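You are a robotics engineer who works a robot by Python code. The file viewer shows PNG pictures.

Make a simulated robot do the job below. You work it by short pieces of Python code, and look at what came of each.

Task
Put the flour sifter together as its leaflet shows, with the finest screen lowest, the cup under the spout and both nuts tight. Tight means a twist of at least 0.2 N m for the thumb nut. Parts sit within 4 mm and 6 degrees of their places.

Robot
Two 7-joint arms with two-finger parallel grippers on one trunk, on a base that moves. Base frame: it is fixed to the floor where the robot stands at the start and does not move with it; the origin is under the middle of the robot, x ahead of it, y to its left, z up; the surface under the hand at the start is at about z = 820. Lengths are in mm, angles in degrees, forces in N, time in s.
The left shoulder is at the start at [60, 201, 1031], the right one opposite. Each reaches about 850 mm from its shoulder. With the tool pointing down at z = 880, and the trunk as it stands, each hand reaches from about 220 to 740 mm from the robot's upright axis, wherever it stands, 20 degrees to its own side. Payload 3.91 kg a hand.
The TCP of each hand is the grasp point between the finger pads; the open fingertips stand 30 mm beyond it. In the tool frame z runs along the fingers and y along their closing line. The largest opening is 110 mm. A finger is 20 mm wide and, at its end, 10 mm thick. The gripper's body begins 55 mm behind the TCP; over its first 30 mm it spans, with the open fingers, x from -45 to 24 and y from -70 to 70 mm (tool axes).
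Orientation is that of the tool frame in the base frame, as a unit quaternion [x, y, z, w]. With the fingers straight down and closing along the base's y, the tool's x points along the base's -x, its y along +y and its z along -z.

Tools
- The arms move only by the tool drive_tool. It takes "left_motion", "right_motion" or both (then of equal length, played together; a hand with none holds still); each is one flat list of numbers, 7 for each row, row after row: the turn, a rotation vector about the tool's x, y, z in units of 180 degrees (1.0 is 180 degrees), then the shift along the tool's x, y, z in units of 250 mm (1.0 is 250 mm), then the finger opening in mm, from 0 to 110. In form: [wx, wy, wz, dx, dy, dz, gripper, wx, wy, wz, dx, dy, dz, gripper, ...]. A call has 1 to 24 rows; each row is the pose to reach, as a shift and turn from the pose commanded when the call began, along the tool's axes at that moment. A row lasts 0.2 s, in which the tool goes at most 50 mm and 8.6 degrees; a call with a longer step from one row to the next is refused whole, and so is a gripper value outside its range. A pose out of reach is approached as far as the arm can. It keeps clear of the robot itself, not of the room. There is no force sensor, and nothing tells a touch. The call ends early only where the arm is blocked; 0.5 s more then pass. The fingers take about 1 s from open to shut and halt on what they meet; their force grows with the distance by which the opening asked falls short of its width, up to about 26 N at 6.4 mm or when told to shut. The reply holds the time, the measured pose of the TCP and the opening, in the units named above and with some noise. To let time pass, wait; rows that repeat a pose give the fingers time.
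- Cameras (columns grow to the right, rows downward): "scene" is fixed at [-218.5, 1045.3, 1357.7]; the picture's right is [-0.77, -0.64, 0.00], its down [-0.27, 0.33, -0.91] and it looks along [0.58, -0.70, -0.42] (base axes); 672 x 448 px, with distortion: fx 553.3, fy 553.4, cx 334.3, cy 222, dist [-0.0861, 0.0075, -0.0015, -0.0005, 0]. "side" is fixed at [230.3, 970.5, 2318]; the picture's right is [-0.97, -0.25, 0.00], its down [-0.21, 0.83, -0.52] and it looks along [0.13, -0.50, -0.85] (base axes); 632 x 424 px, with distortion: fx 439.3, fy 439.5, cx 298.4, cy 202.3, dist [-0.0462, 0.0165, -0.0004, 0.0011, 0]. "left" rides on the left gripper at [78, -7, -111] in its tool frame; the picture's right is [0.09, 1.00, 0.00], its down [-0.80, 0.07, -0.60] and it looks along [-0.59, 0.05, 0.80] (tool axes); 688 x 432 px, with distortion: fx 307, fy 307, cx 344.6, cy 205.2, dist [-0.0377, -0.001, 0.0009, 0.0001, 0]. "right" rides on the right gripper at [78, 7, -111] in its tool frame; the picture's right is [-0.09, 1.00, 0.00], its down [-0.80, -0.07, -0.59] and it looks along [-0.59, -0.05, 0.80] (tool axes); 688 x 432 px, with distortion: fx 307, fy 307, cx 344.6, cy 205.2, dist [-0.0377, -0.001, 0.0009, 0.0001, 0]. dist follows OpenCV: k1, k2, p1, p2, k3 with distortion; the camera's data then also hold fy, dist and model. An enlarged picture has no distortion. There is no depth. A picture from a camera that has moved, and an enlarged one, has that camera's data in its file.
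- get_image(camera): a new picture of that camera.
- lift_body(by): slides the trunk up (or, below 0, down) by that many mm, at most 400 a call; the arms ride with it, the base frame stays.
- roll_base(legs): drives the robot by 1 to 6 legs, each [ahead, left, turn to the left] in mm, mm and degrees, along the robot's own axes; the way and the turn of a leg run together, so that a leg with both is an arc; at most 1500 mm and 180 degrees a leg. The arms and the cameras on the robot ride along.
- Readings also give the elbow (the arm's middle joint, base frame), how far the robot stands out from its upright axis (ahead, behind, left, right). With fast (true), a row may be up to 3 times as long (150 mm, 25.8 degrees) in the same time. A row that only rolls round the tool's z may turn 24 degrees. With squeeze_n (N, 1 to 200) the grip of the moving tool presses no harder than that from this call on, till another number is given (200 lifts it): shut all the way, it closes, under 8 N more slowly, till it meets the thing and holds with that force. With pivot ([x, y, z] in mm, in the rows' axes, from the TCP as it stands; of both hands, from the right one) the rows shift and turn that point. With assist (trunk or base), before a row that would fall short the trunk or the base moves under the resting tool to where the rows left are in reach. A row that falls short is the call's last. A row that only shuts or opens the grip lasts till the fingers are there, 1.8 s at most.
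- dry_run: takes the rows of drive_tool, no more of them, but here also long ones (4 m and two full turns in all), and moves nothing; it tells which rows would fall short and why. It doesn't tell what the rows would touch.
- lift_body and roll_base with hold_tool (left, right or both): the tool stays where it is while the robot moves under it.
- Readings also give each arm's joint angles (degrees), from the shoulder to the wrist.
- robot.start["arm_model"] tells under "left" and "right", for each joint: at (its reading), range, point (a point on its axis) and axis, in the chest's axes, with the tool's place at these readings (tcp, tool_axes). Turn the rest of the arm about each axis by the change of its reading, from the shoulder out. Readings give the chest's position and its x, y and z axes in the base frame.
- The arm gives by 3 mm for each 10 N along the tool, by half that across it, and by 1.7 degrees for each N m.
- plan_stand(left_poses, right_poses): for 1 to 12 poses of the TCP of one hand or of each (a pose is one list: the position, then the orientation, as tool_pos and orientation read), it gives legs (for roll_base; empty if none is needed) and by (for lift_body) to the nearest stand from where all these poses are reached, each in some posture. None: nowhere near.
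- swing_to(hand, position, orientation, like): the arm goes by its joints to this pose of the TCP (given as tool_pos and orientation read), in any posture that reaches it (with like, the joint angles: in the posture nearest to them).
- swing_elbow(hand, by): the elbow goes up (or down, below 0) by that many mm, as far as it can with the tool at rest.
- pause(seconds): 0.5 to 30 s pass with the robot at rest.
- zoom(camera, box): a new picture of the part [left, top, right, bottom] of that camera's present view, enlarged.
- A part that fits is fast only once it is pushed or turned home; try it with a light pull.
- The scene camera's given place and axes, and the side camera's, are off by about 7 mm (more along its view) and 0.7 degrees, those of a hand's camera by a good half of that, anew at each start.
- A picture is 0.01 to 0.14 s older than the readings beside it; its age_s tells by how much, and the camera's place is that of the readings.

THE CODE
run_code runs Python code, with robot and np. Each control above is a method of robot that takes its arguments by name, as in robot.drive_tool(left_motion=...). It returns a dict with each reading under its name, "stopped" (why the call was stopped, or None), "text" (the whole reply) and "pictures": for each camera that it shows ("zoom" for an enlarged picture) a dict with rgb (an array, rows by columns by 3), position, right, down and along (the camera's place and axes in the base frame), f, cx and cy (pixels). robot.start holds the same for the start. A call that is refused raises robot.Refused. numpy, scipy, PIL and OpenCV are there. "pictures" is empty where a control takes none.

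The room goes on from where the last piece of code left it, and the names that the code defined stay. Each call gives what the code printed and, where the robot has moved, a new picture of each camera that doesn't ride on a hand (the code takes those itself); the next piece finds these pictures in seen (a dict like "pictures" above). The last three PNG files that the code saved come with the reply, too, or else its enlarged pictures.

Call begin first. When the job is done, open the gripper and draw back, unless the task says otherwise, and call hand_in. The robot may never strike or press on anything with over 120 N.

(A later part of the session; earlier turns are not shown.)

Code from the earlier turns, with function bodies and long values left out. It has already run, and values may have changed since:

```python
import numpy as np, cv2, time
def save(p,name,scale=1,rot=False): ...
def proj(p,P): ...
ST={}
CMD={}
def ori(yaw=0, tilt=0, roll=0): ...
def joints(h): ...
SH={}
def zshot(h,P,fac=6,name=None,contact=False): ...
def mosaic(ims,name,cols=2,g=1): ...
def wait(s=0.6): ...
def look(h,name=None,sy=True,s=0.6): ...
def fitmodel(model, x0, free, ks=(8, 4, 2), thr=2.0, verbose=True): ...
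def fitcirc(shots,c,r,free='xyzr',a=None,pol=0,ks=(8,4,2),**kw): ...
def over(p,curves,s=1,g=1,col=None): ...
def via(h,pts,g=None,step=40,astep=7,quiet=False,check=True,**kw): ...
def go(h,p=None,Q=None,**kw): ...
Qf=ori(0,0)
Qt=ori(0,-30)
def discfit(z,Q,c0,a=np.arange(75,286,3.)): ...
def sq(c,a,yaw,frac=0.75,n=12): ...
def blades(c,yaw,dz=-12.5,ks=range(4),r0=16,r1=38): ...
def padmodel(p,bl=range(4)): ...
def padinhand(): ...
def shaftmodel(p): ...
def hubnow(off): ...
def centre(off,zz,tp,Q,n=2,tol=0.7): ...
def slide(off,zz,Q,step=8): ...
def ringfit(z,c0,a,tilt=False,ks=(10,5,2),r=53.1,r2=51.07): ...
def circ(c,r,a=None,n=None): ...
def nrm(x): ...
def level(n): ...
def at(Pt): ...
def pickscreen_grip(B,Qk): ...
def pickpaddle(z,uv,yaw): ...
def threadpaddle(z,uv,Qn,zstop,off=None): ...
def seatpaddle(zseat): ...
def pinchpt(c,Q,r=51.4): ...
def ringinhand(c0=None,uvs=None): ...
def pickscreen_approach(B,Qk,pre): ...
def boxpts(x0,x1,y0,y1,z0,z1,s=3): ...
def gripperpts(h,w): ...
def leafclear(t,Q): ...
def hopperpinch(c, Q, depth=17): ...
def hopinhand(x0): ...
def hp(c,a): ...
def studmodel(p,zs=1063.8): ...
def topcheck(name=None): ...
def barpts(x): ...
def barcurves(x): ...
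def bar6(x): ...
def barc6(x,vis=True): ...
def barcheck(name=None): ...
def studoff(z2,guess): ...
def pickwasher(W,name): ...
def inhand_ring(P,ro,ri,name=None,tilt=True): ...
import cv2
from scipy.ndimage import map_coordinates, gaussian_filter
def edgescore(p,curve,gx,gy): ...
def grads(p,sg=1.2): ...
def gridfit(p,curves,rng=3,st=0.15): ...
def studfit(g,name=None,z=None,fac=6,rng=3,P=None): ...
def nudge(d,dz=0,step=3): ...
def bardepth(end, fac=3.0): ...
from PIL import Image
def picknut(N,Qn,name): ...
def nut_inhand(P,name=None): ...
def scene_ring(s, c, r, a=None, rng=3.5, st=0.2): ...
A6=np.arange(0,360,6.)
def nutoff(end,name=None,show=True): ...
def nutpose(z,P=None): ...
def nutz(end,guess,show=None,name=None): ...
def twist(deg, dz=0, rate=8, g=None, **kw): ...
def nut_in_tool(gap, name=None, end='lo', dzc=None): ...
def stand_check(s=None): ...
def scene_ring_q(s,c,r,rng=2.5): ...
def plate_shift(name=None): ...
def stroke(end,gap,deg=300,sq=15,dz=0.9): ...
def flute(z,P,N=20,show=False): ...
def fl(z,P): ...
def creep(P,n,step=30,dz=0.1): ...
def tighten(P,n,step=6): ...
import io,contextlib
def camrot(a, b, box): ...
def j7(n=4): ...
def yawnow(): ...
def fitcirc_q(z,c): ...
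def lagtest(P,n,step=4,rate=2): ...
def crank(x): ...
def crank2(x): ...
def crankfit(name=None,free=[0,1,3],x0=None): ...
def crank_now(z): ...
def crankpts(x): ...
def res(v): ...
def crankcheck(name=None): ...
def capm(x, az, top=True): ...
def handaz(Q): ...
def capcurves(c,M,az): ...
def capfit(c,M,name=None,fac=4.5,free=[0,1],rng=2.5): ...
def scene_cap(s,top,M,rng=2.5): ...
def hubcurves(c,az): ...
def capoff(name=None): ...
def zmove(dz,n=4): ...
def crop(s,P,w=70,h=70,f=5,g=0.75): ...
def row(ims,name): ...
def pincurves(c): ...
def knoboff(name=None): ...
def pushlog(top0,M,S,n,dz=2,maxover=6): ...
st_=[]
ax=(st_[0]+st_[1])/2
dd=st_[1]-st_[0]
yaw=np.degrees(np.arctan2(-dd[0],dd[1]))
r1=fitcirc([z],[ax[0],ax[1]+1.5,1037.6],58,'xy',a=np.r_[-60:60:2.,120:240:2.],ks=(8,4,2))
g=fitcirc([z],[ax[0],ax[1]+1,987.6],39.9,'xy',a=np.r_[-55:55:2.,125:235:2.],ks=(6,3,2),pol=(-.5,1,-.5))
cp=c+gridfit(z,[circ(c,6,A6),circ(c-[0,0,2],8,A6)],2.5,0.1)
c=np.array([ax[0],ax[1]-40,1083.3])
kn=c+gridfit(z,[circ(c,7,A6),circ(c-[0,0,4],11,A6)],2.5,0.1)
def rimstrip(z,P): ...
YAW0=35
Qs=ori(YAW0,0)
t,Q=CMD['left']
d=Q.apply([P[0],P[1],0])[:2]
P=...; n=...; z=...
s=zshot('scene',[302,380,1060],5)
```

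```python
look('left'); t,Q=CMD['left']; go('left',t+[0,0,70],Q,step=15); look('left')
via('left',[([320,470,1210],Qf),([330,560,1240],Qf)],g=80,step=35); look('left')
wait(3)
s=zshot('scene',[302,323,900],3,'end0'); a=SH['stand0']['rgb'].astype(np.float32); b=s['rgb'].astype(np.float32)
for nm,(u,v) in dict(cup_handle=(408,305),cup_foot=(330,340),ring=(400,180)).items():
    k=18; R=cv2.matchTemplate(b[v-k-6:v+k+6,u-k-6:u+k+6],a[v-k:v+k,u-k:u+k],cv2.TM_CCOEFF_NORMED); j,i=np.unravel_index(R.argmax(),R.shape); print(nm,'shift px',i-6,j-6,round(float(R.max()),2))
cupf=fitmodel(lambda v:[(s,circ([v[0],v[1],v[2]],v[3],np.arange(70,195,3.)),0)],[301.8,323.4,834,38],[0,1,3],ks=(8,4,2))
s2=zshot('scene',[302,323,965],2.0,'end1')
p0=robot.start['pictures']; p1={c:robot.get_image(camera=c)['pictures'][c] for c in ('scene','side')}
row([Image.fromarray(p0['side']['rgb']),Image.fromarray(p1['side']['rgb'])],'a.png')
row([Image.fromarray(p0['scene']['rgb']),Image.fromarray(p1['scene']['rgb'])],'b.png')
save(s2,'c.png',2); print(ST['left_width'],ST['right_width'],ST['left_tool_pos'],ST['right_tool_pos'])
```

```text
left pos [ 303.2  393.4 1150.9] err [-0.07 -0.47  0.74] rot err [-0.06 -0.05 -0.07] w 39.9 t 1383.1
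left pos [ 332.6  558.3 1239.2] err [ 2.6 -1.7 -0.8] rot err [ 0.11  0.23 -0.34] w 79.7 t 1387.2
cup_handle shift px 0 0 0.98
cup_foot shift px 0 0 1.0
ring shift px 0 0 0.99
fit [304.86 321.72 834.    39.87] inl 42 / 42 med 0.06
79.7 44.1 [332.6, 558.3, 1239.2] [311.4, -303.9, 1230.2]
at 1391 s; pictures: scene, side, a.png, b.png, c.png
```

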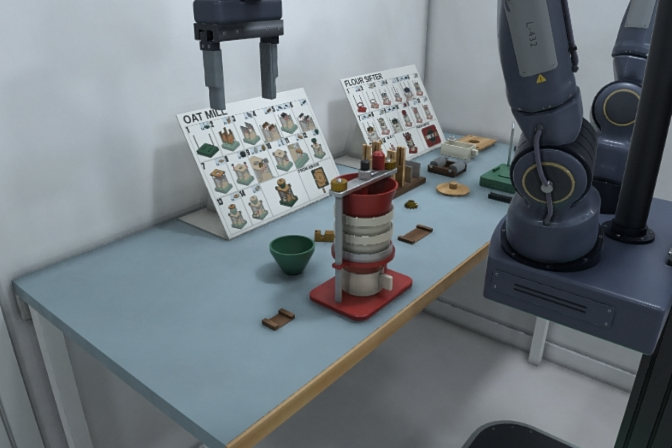

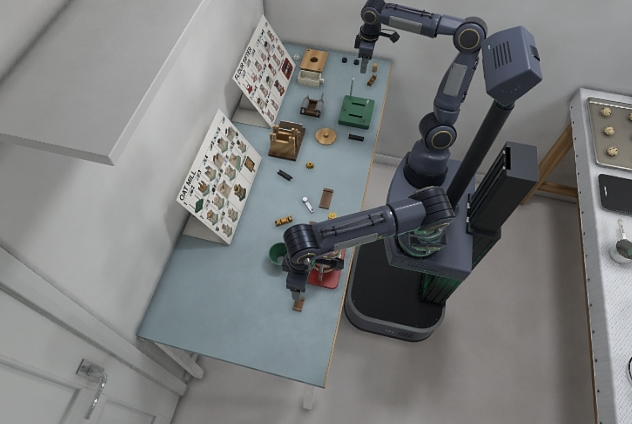

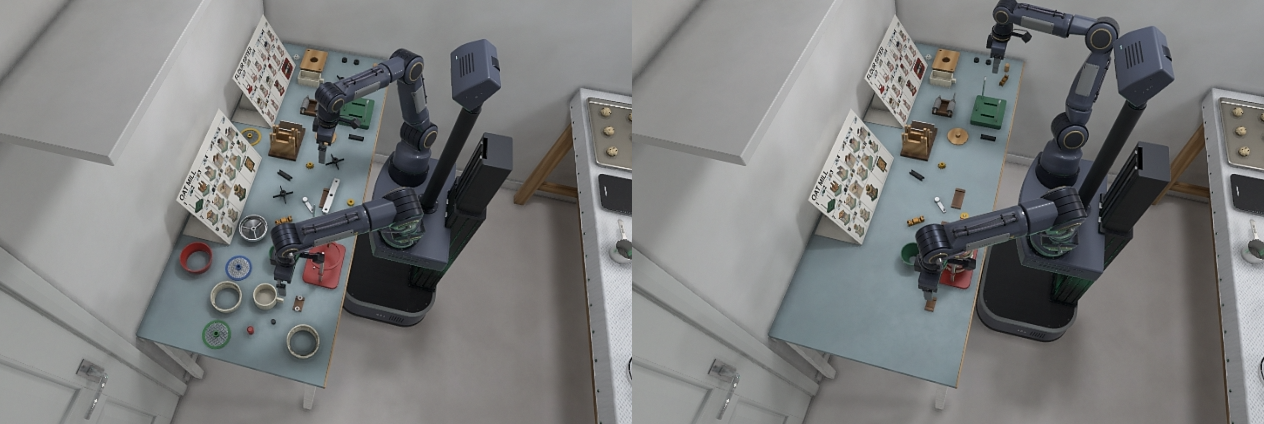

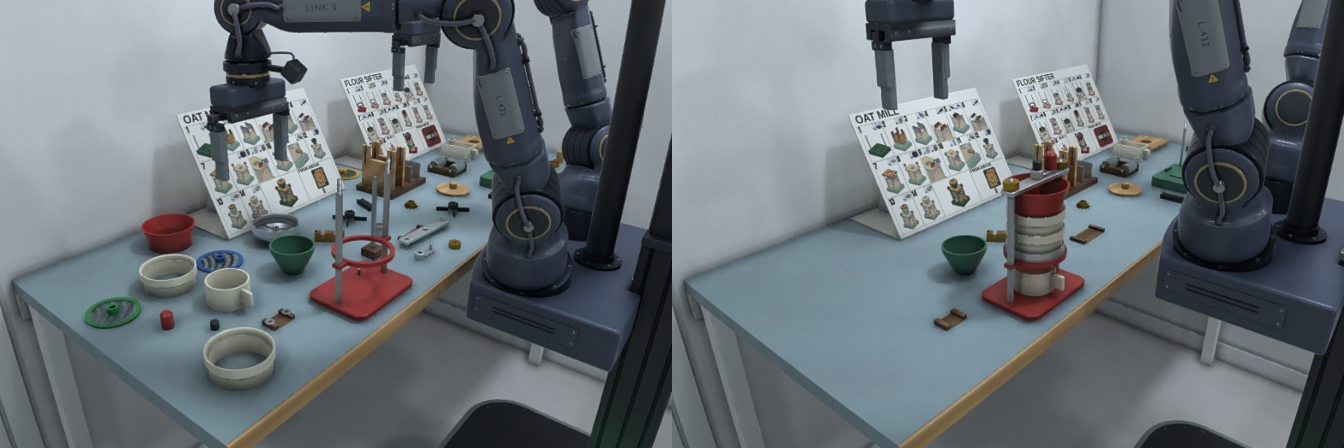

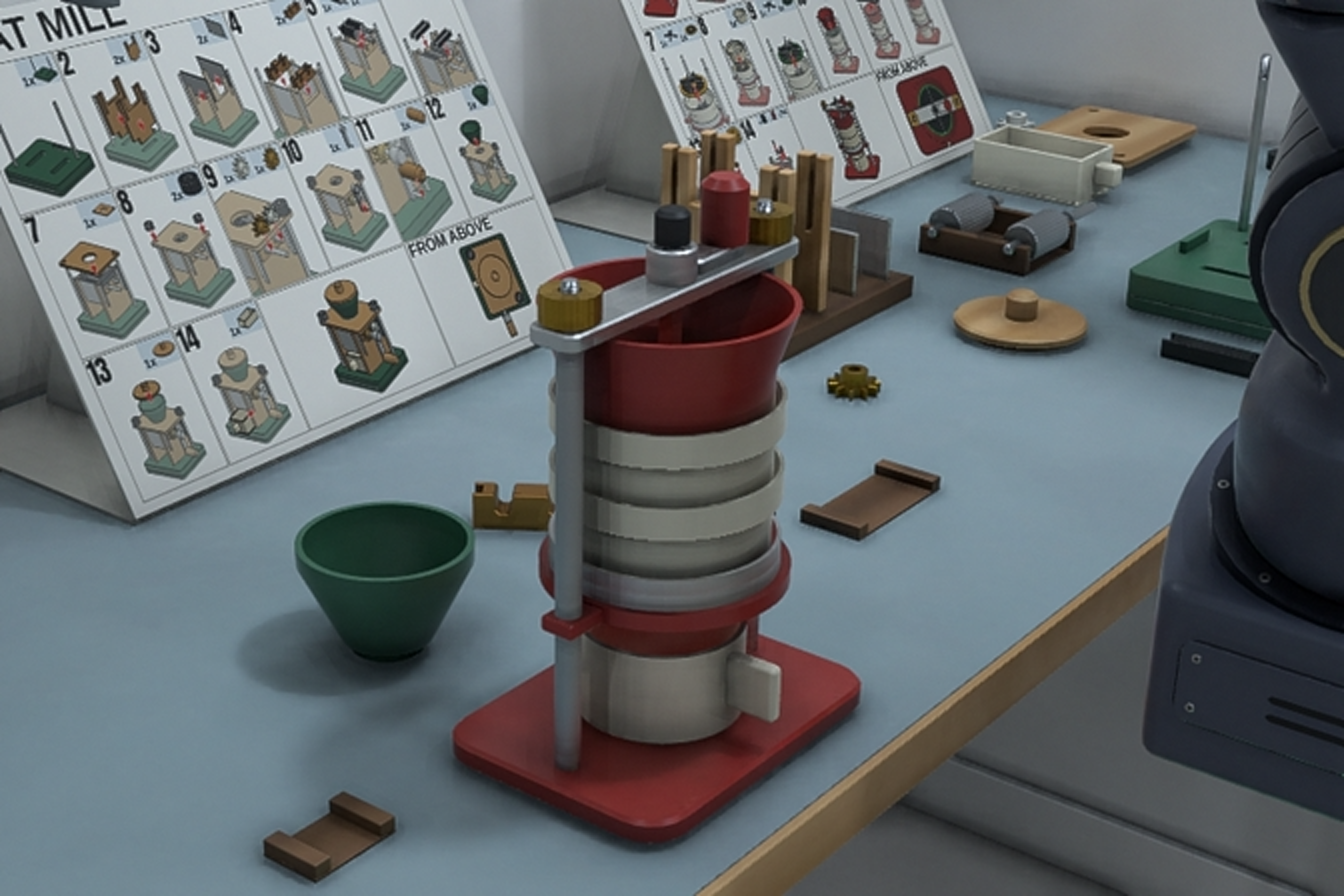

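```python
look('right'); joints('right')
via('right',[([305,-120,1130],ori(88,45))],g=100,step=30); look('right'); joints('right')
z=zshot('right',[302,323,865],6,'cupR'); save(z,'a.png',2)
s=zshot('scene',[302,323,865],6,'cupS'); save(s,'b.png',2)
```

```text
right [-13.8, -1.7, -24.2, 89.2, -20.0, 88.5, -9.9] elbow [4.8, -249.4, 1444.8] chest [-50.6, 67.8, 1128.7]
right pos [ 304.4 -122.4 1129.6] err [-0.6 -2.4 -0.4] rot err [-0.17  0.34  0.12] w 100.2 t 1394.8
right [-17.5, 5.1, -34.5, 114.8, 28.9, 69.8, -117.0] elbow [41.5, -240.9, 1447.6] chest [-50.5, 68.0, 1128.7]
at 1395 s; pictures: scene, side, a.png, b.png
```

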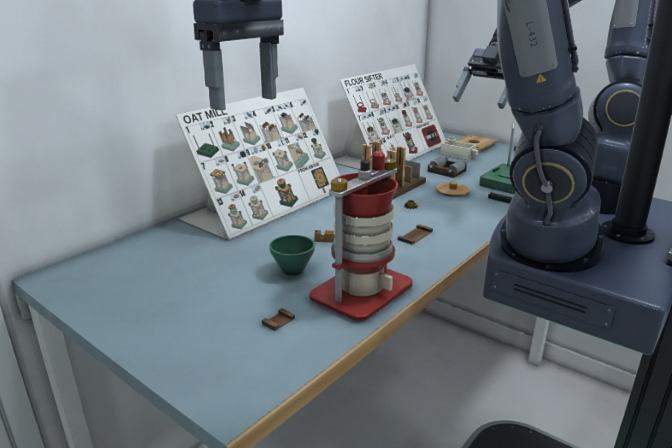

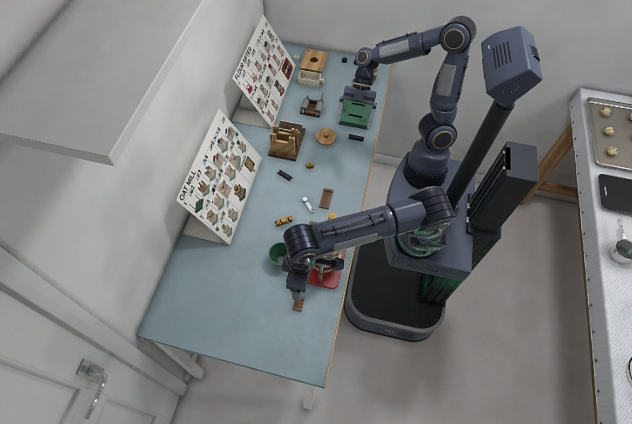

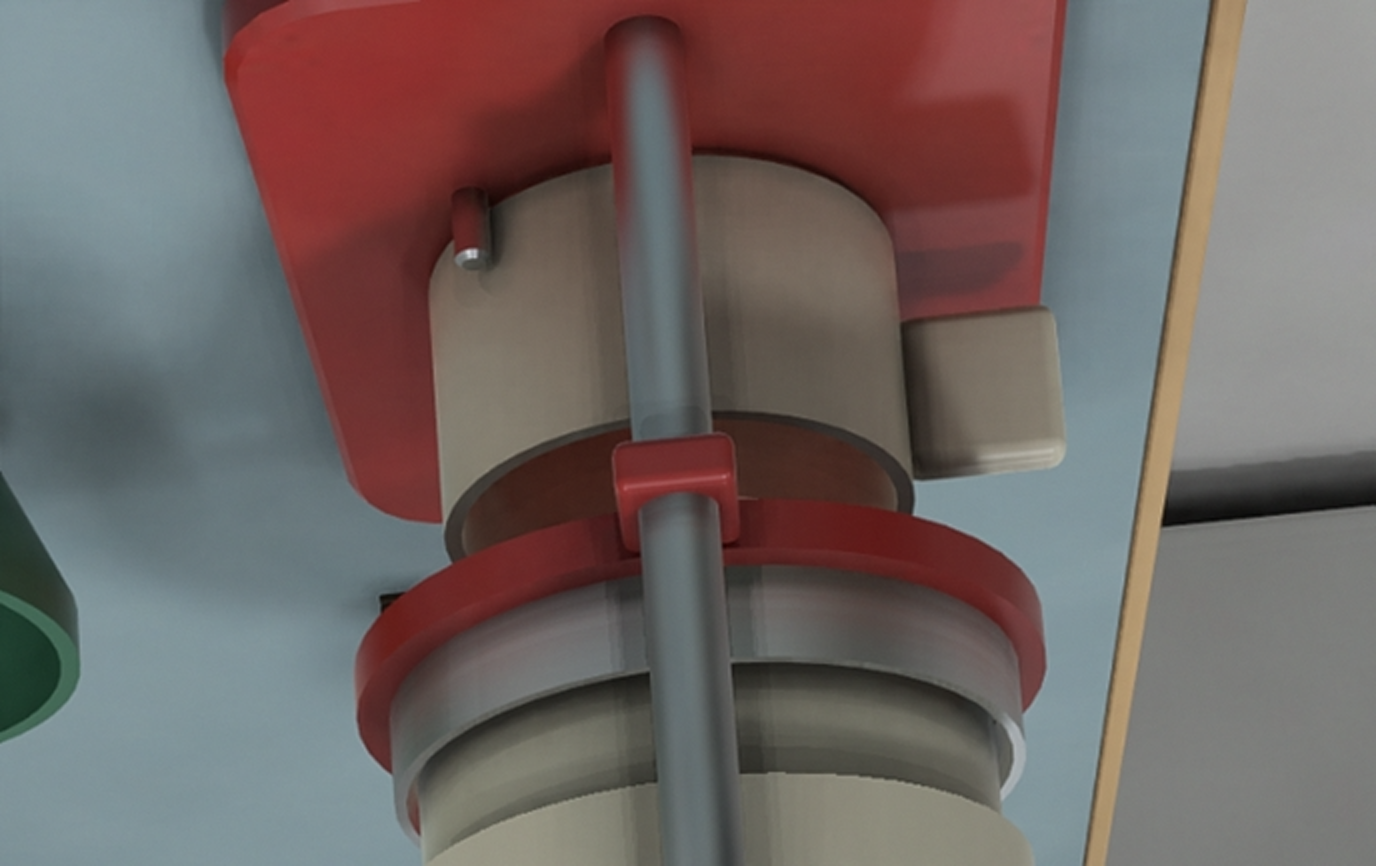

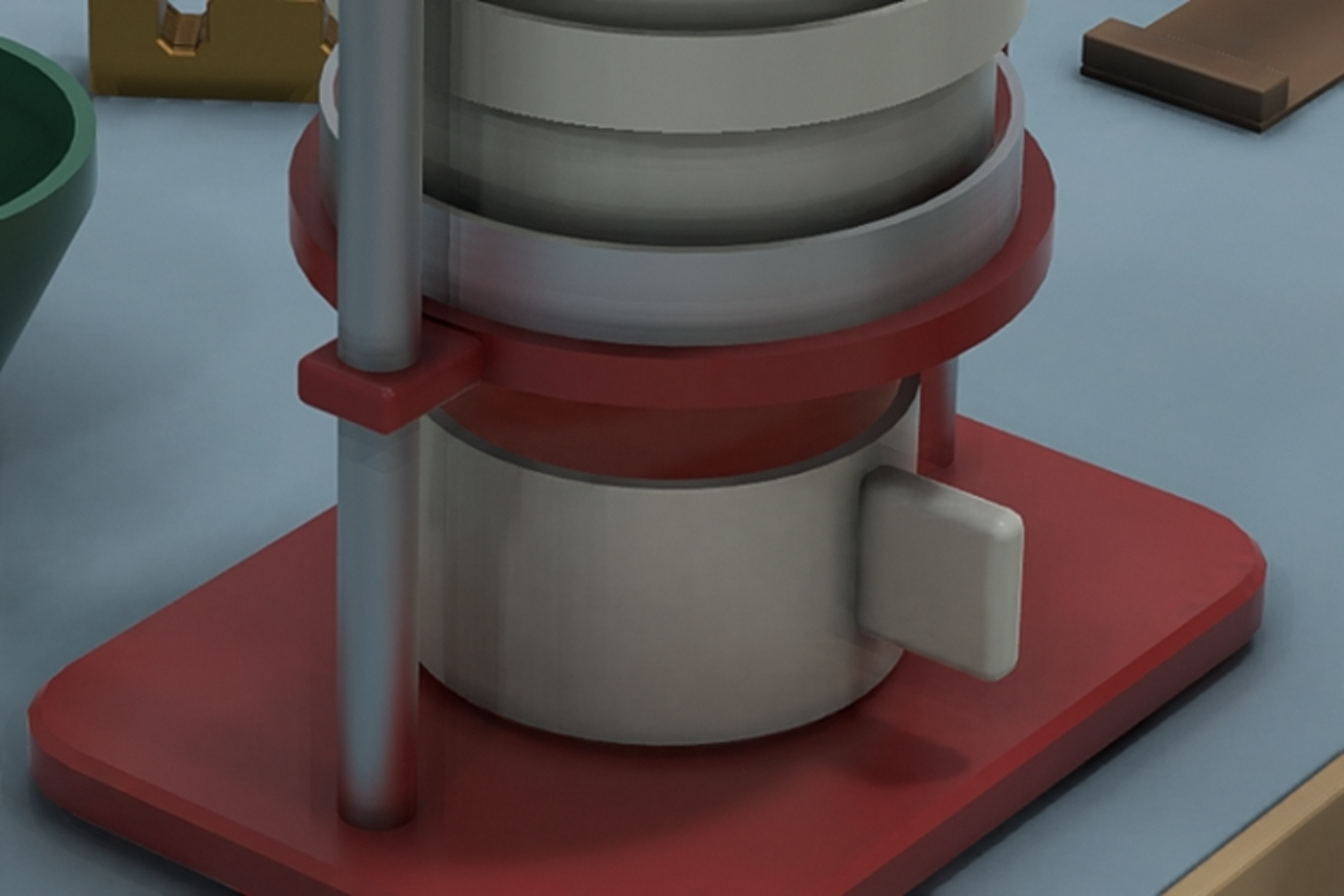

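```python
r = via('right',[([310,-305,1230],ori(0,0))],step=30)
try:
    print(r['text'][:1500])
except Exception as e:
    print(type(r), e)
z = robot.zoom(camera='scene', box=[0,0,672,448])
from PIL import Image
Image.fromarray(z['pictures']['zoom']['rgb']).save('final_scene.png')
print(z['text'][:1500])
```

```text
right pos [ 308.3 -304.8 1231.1] err [-1.7  0.2  1.1] rot err [-0.23 -0.11  0.11] w 100.2 t 1398.8
time_s: 1398.8
left_tool_pos: [331.7, 558.3, 1238.5]
left_orientation: [0.003, 1.0, 0.001, -0.001]
left_width: 79.7
left_joint angles: [12.1, 10.3, -17.3, 68.7, -14.6, 91.4, -31.4]
left_elbow: [63.7, 399.6, 1436.2]
right_tool_pos: [308.3, -304.8, 1231.1]
right_orientation: [-0.001, 1.0, -0.002, 0.001]
right_width: 100.2
right_joint angles: [-11.5, -2.2, -21.8, 90.1, -20.7, 88.1, -9.9]
right_elbow: [-2.3, -255.0, 1444.0]
right joints allow a turn about the tool's z of: [180.0, -160.0]
trunk travel left (down, up): [-573.0, 17.0]
robot x, y, heading: [-54.8, 67.7, 0.6]
stands out: [440.0, 287.0, 543.0, 441.0]
chest position: [-50.8, 67.8, 1128.7]
chest axes: [[0.9999, 0.0104, -0.001], [-0.0104, 0.9999, -0.0002], [0.001, 0.0002, 1.0]]
0.95 times; it has an f, cx and cy of its own
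at 1399 s; pictures: scene, side, final_scene.png
```

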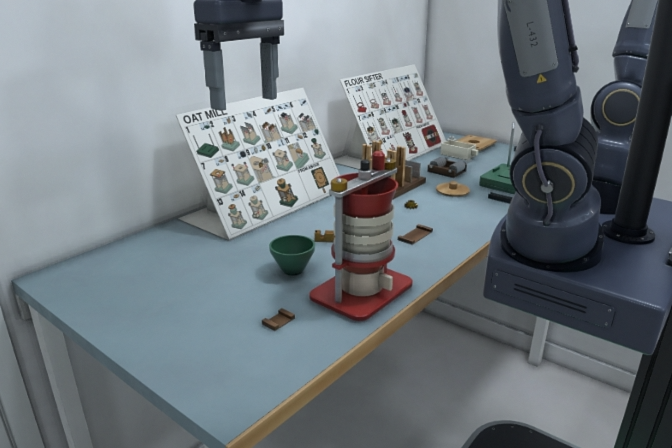

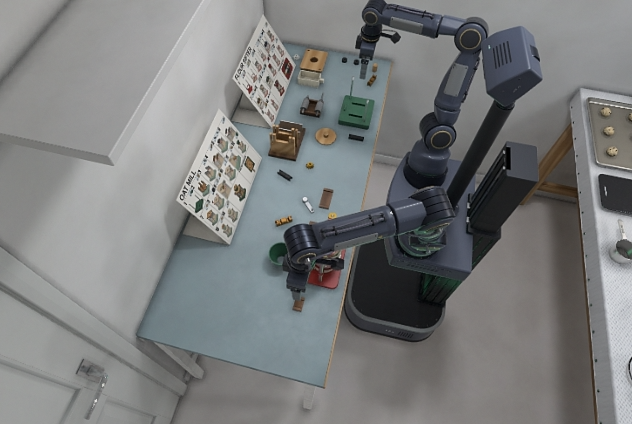

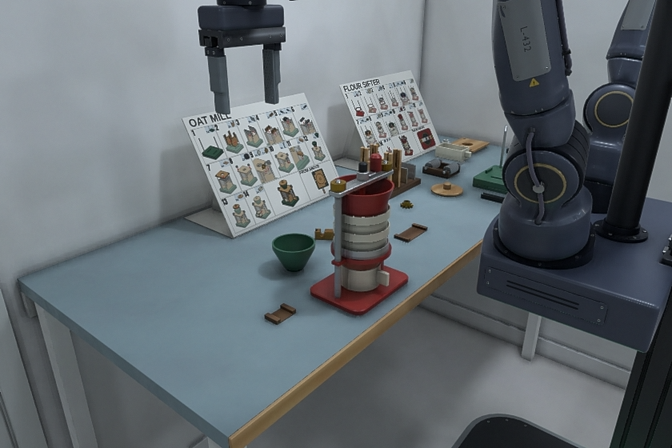

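```python
z = robot.zoom(camera='scene', box=[280,130,460,330])
Image.fromarray(z['pictures']['zoom']['rgb']).save('final_sifter.png')
z = robot.zoom(camera='scene', box=[330,58,460,165])
Image.fromarray(z['pictures']['zoom']['rgb']).save('final_leaflet.png')
im = SH['cupR']
im = im['rgb'] if isinstance(im,dict) and 'rgb' in im else im
try:
    Image.fromarray(im).save('final_cup.png')
except Exception as e:
    print(type(im), e)
```

```text
at 1399 s; pictures: final_sifter.png, final_leaflet.png, final_cup.png
```

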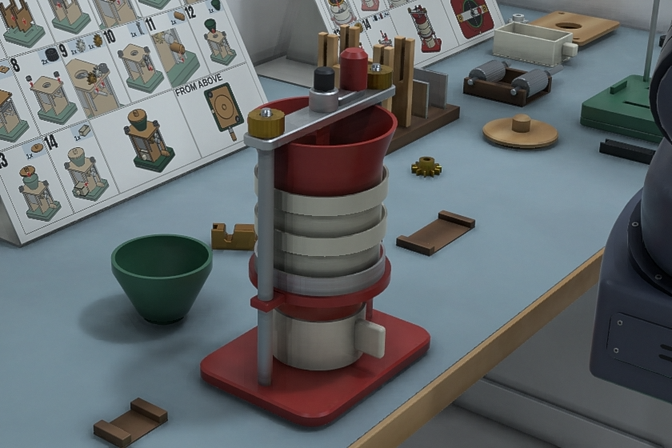

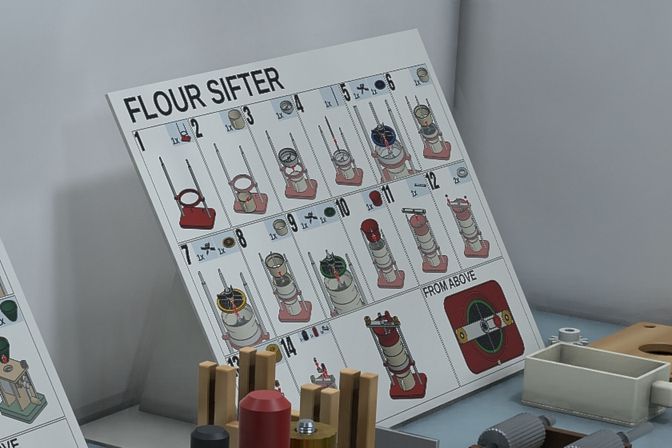

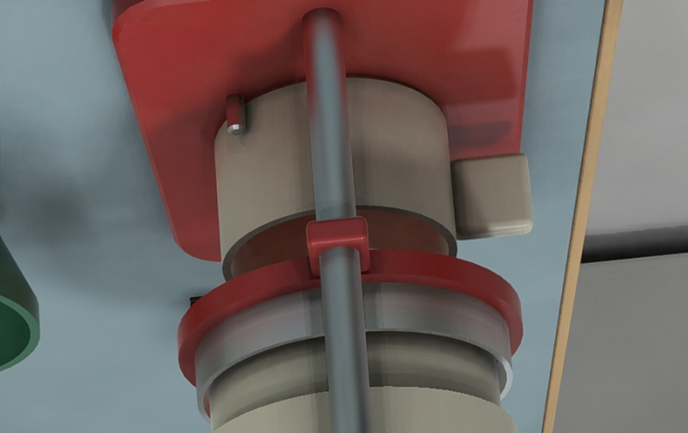

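Request:
hand_in()

```text
Handed in.
```

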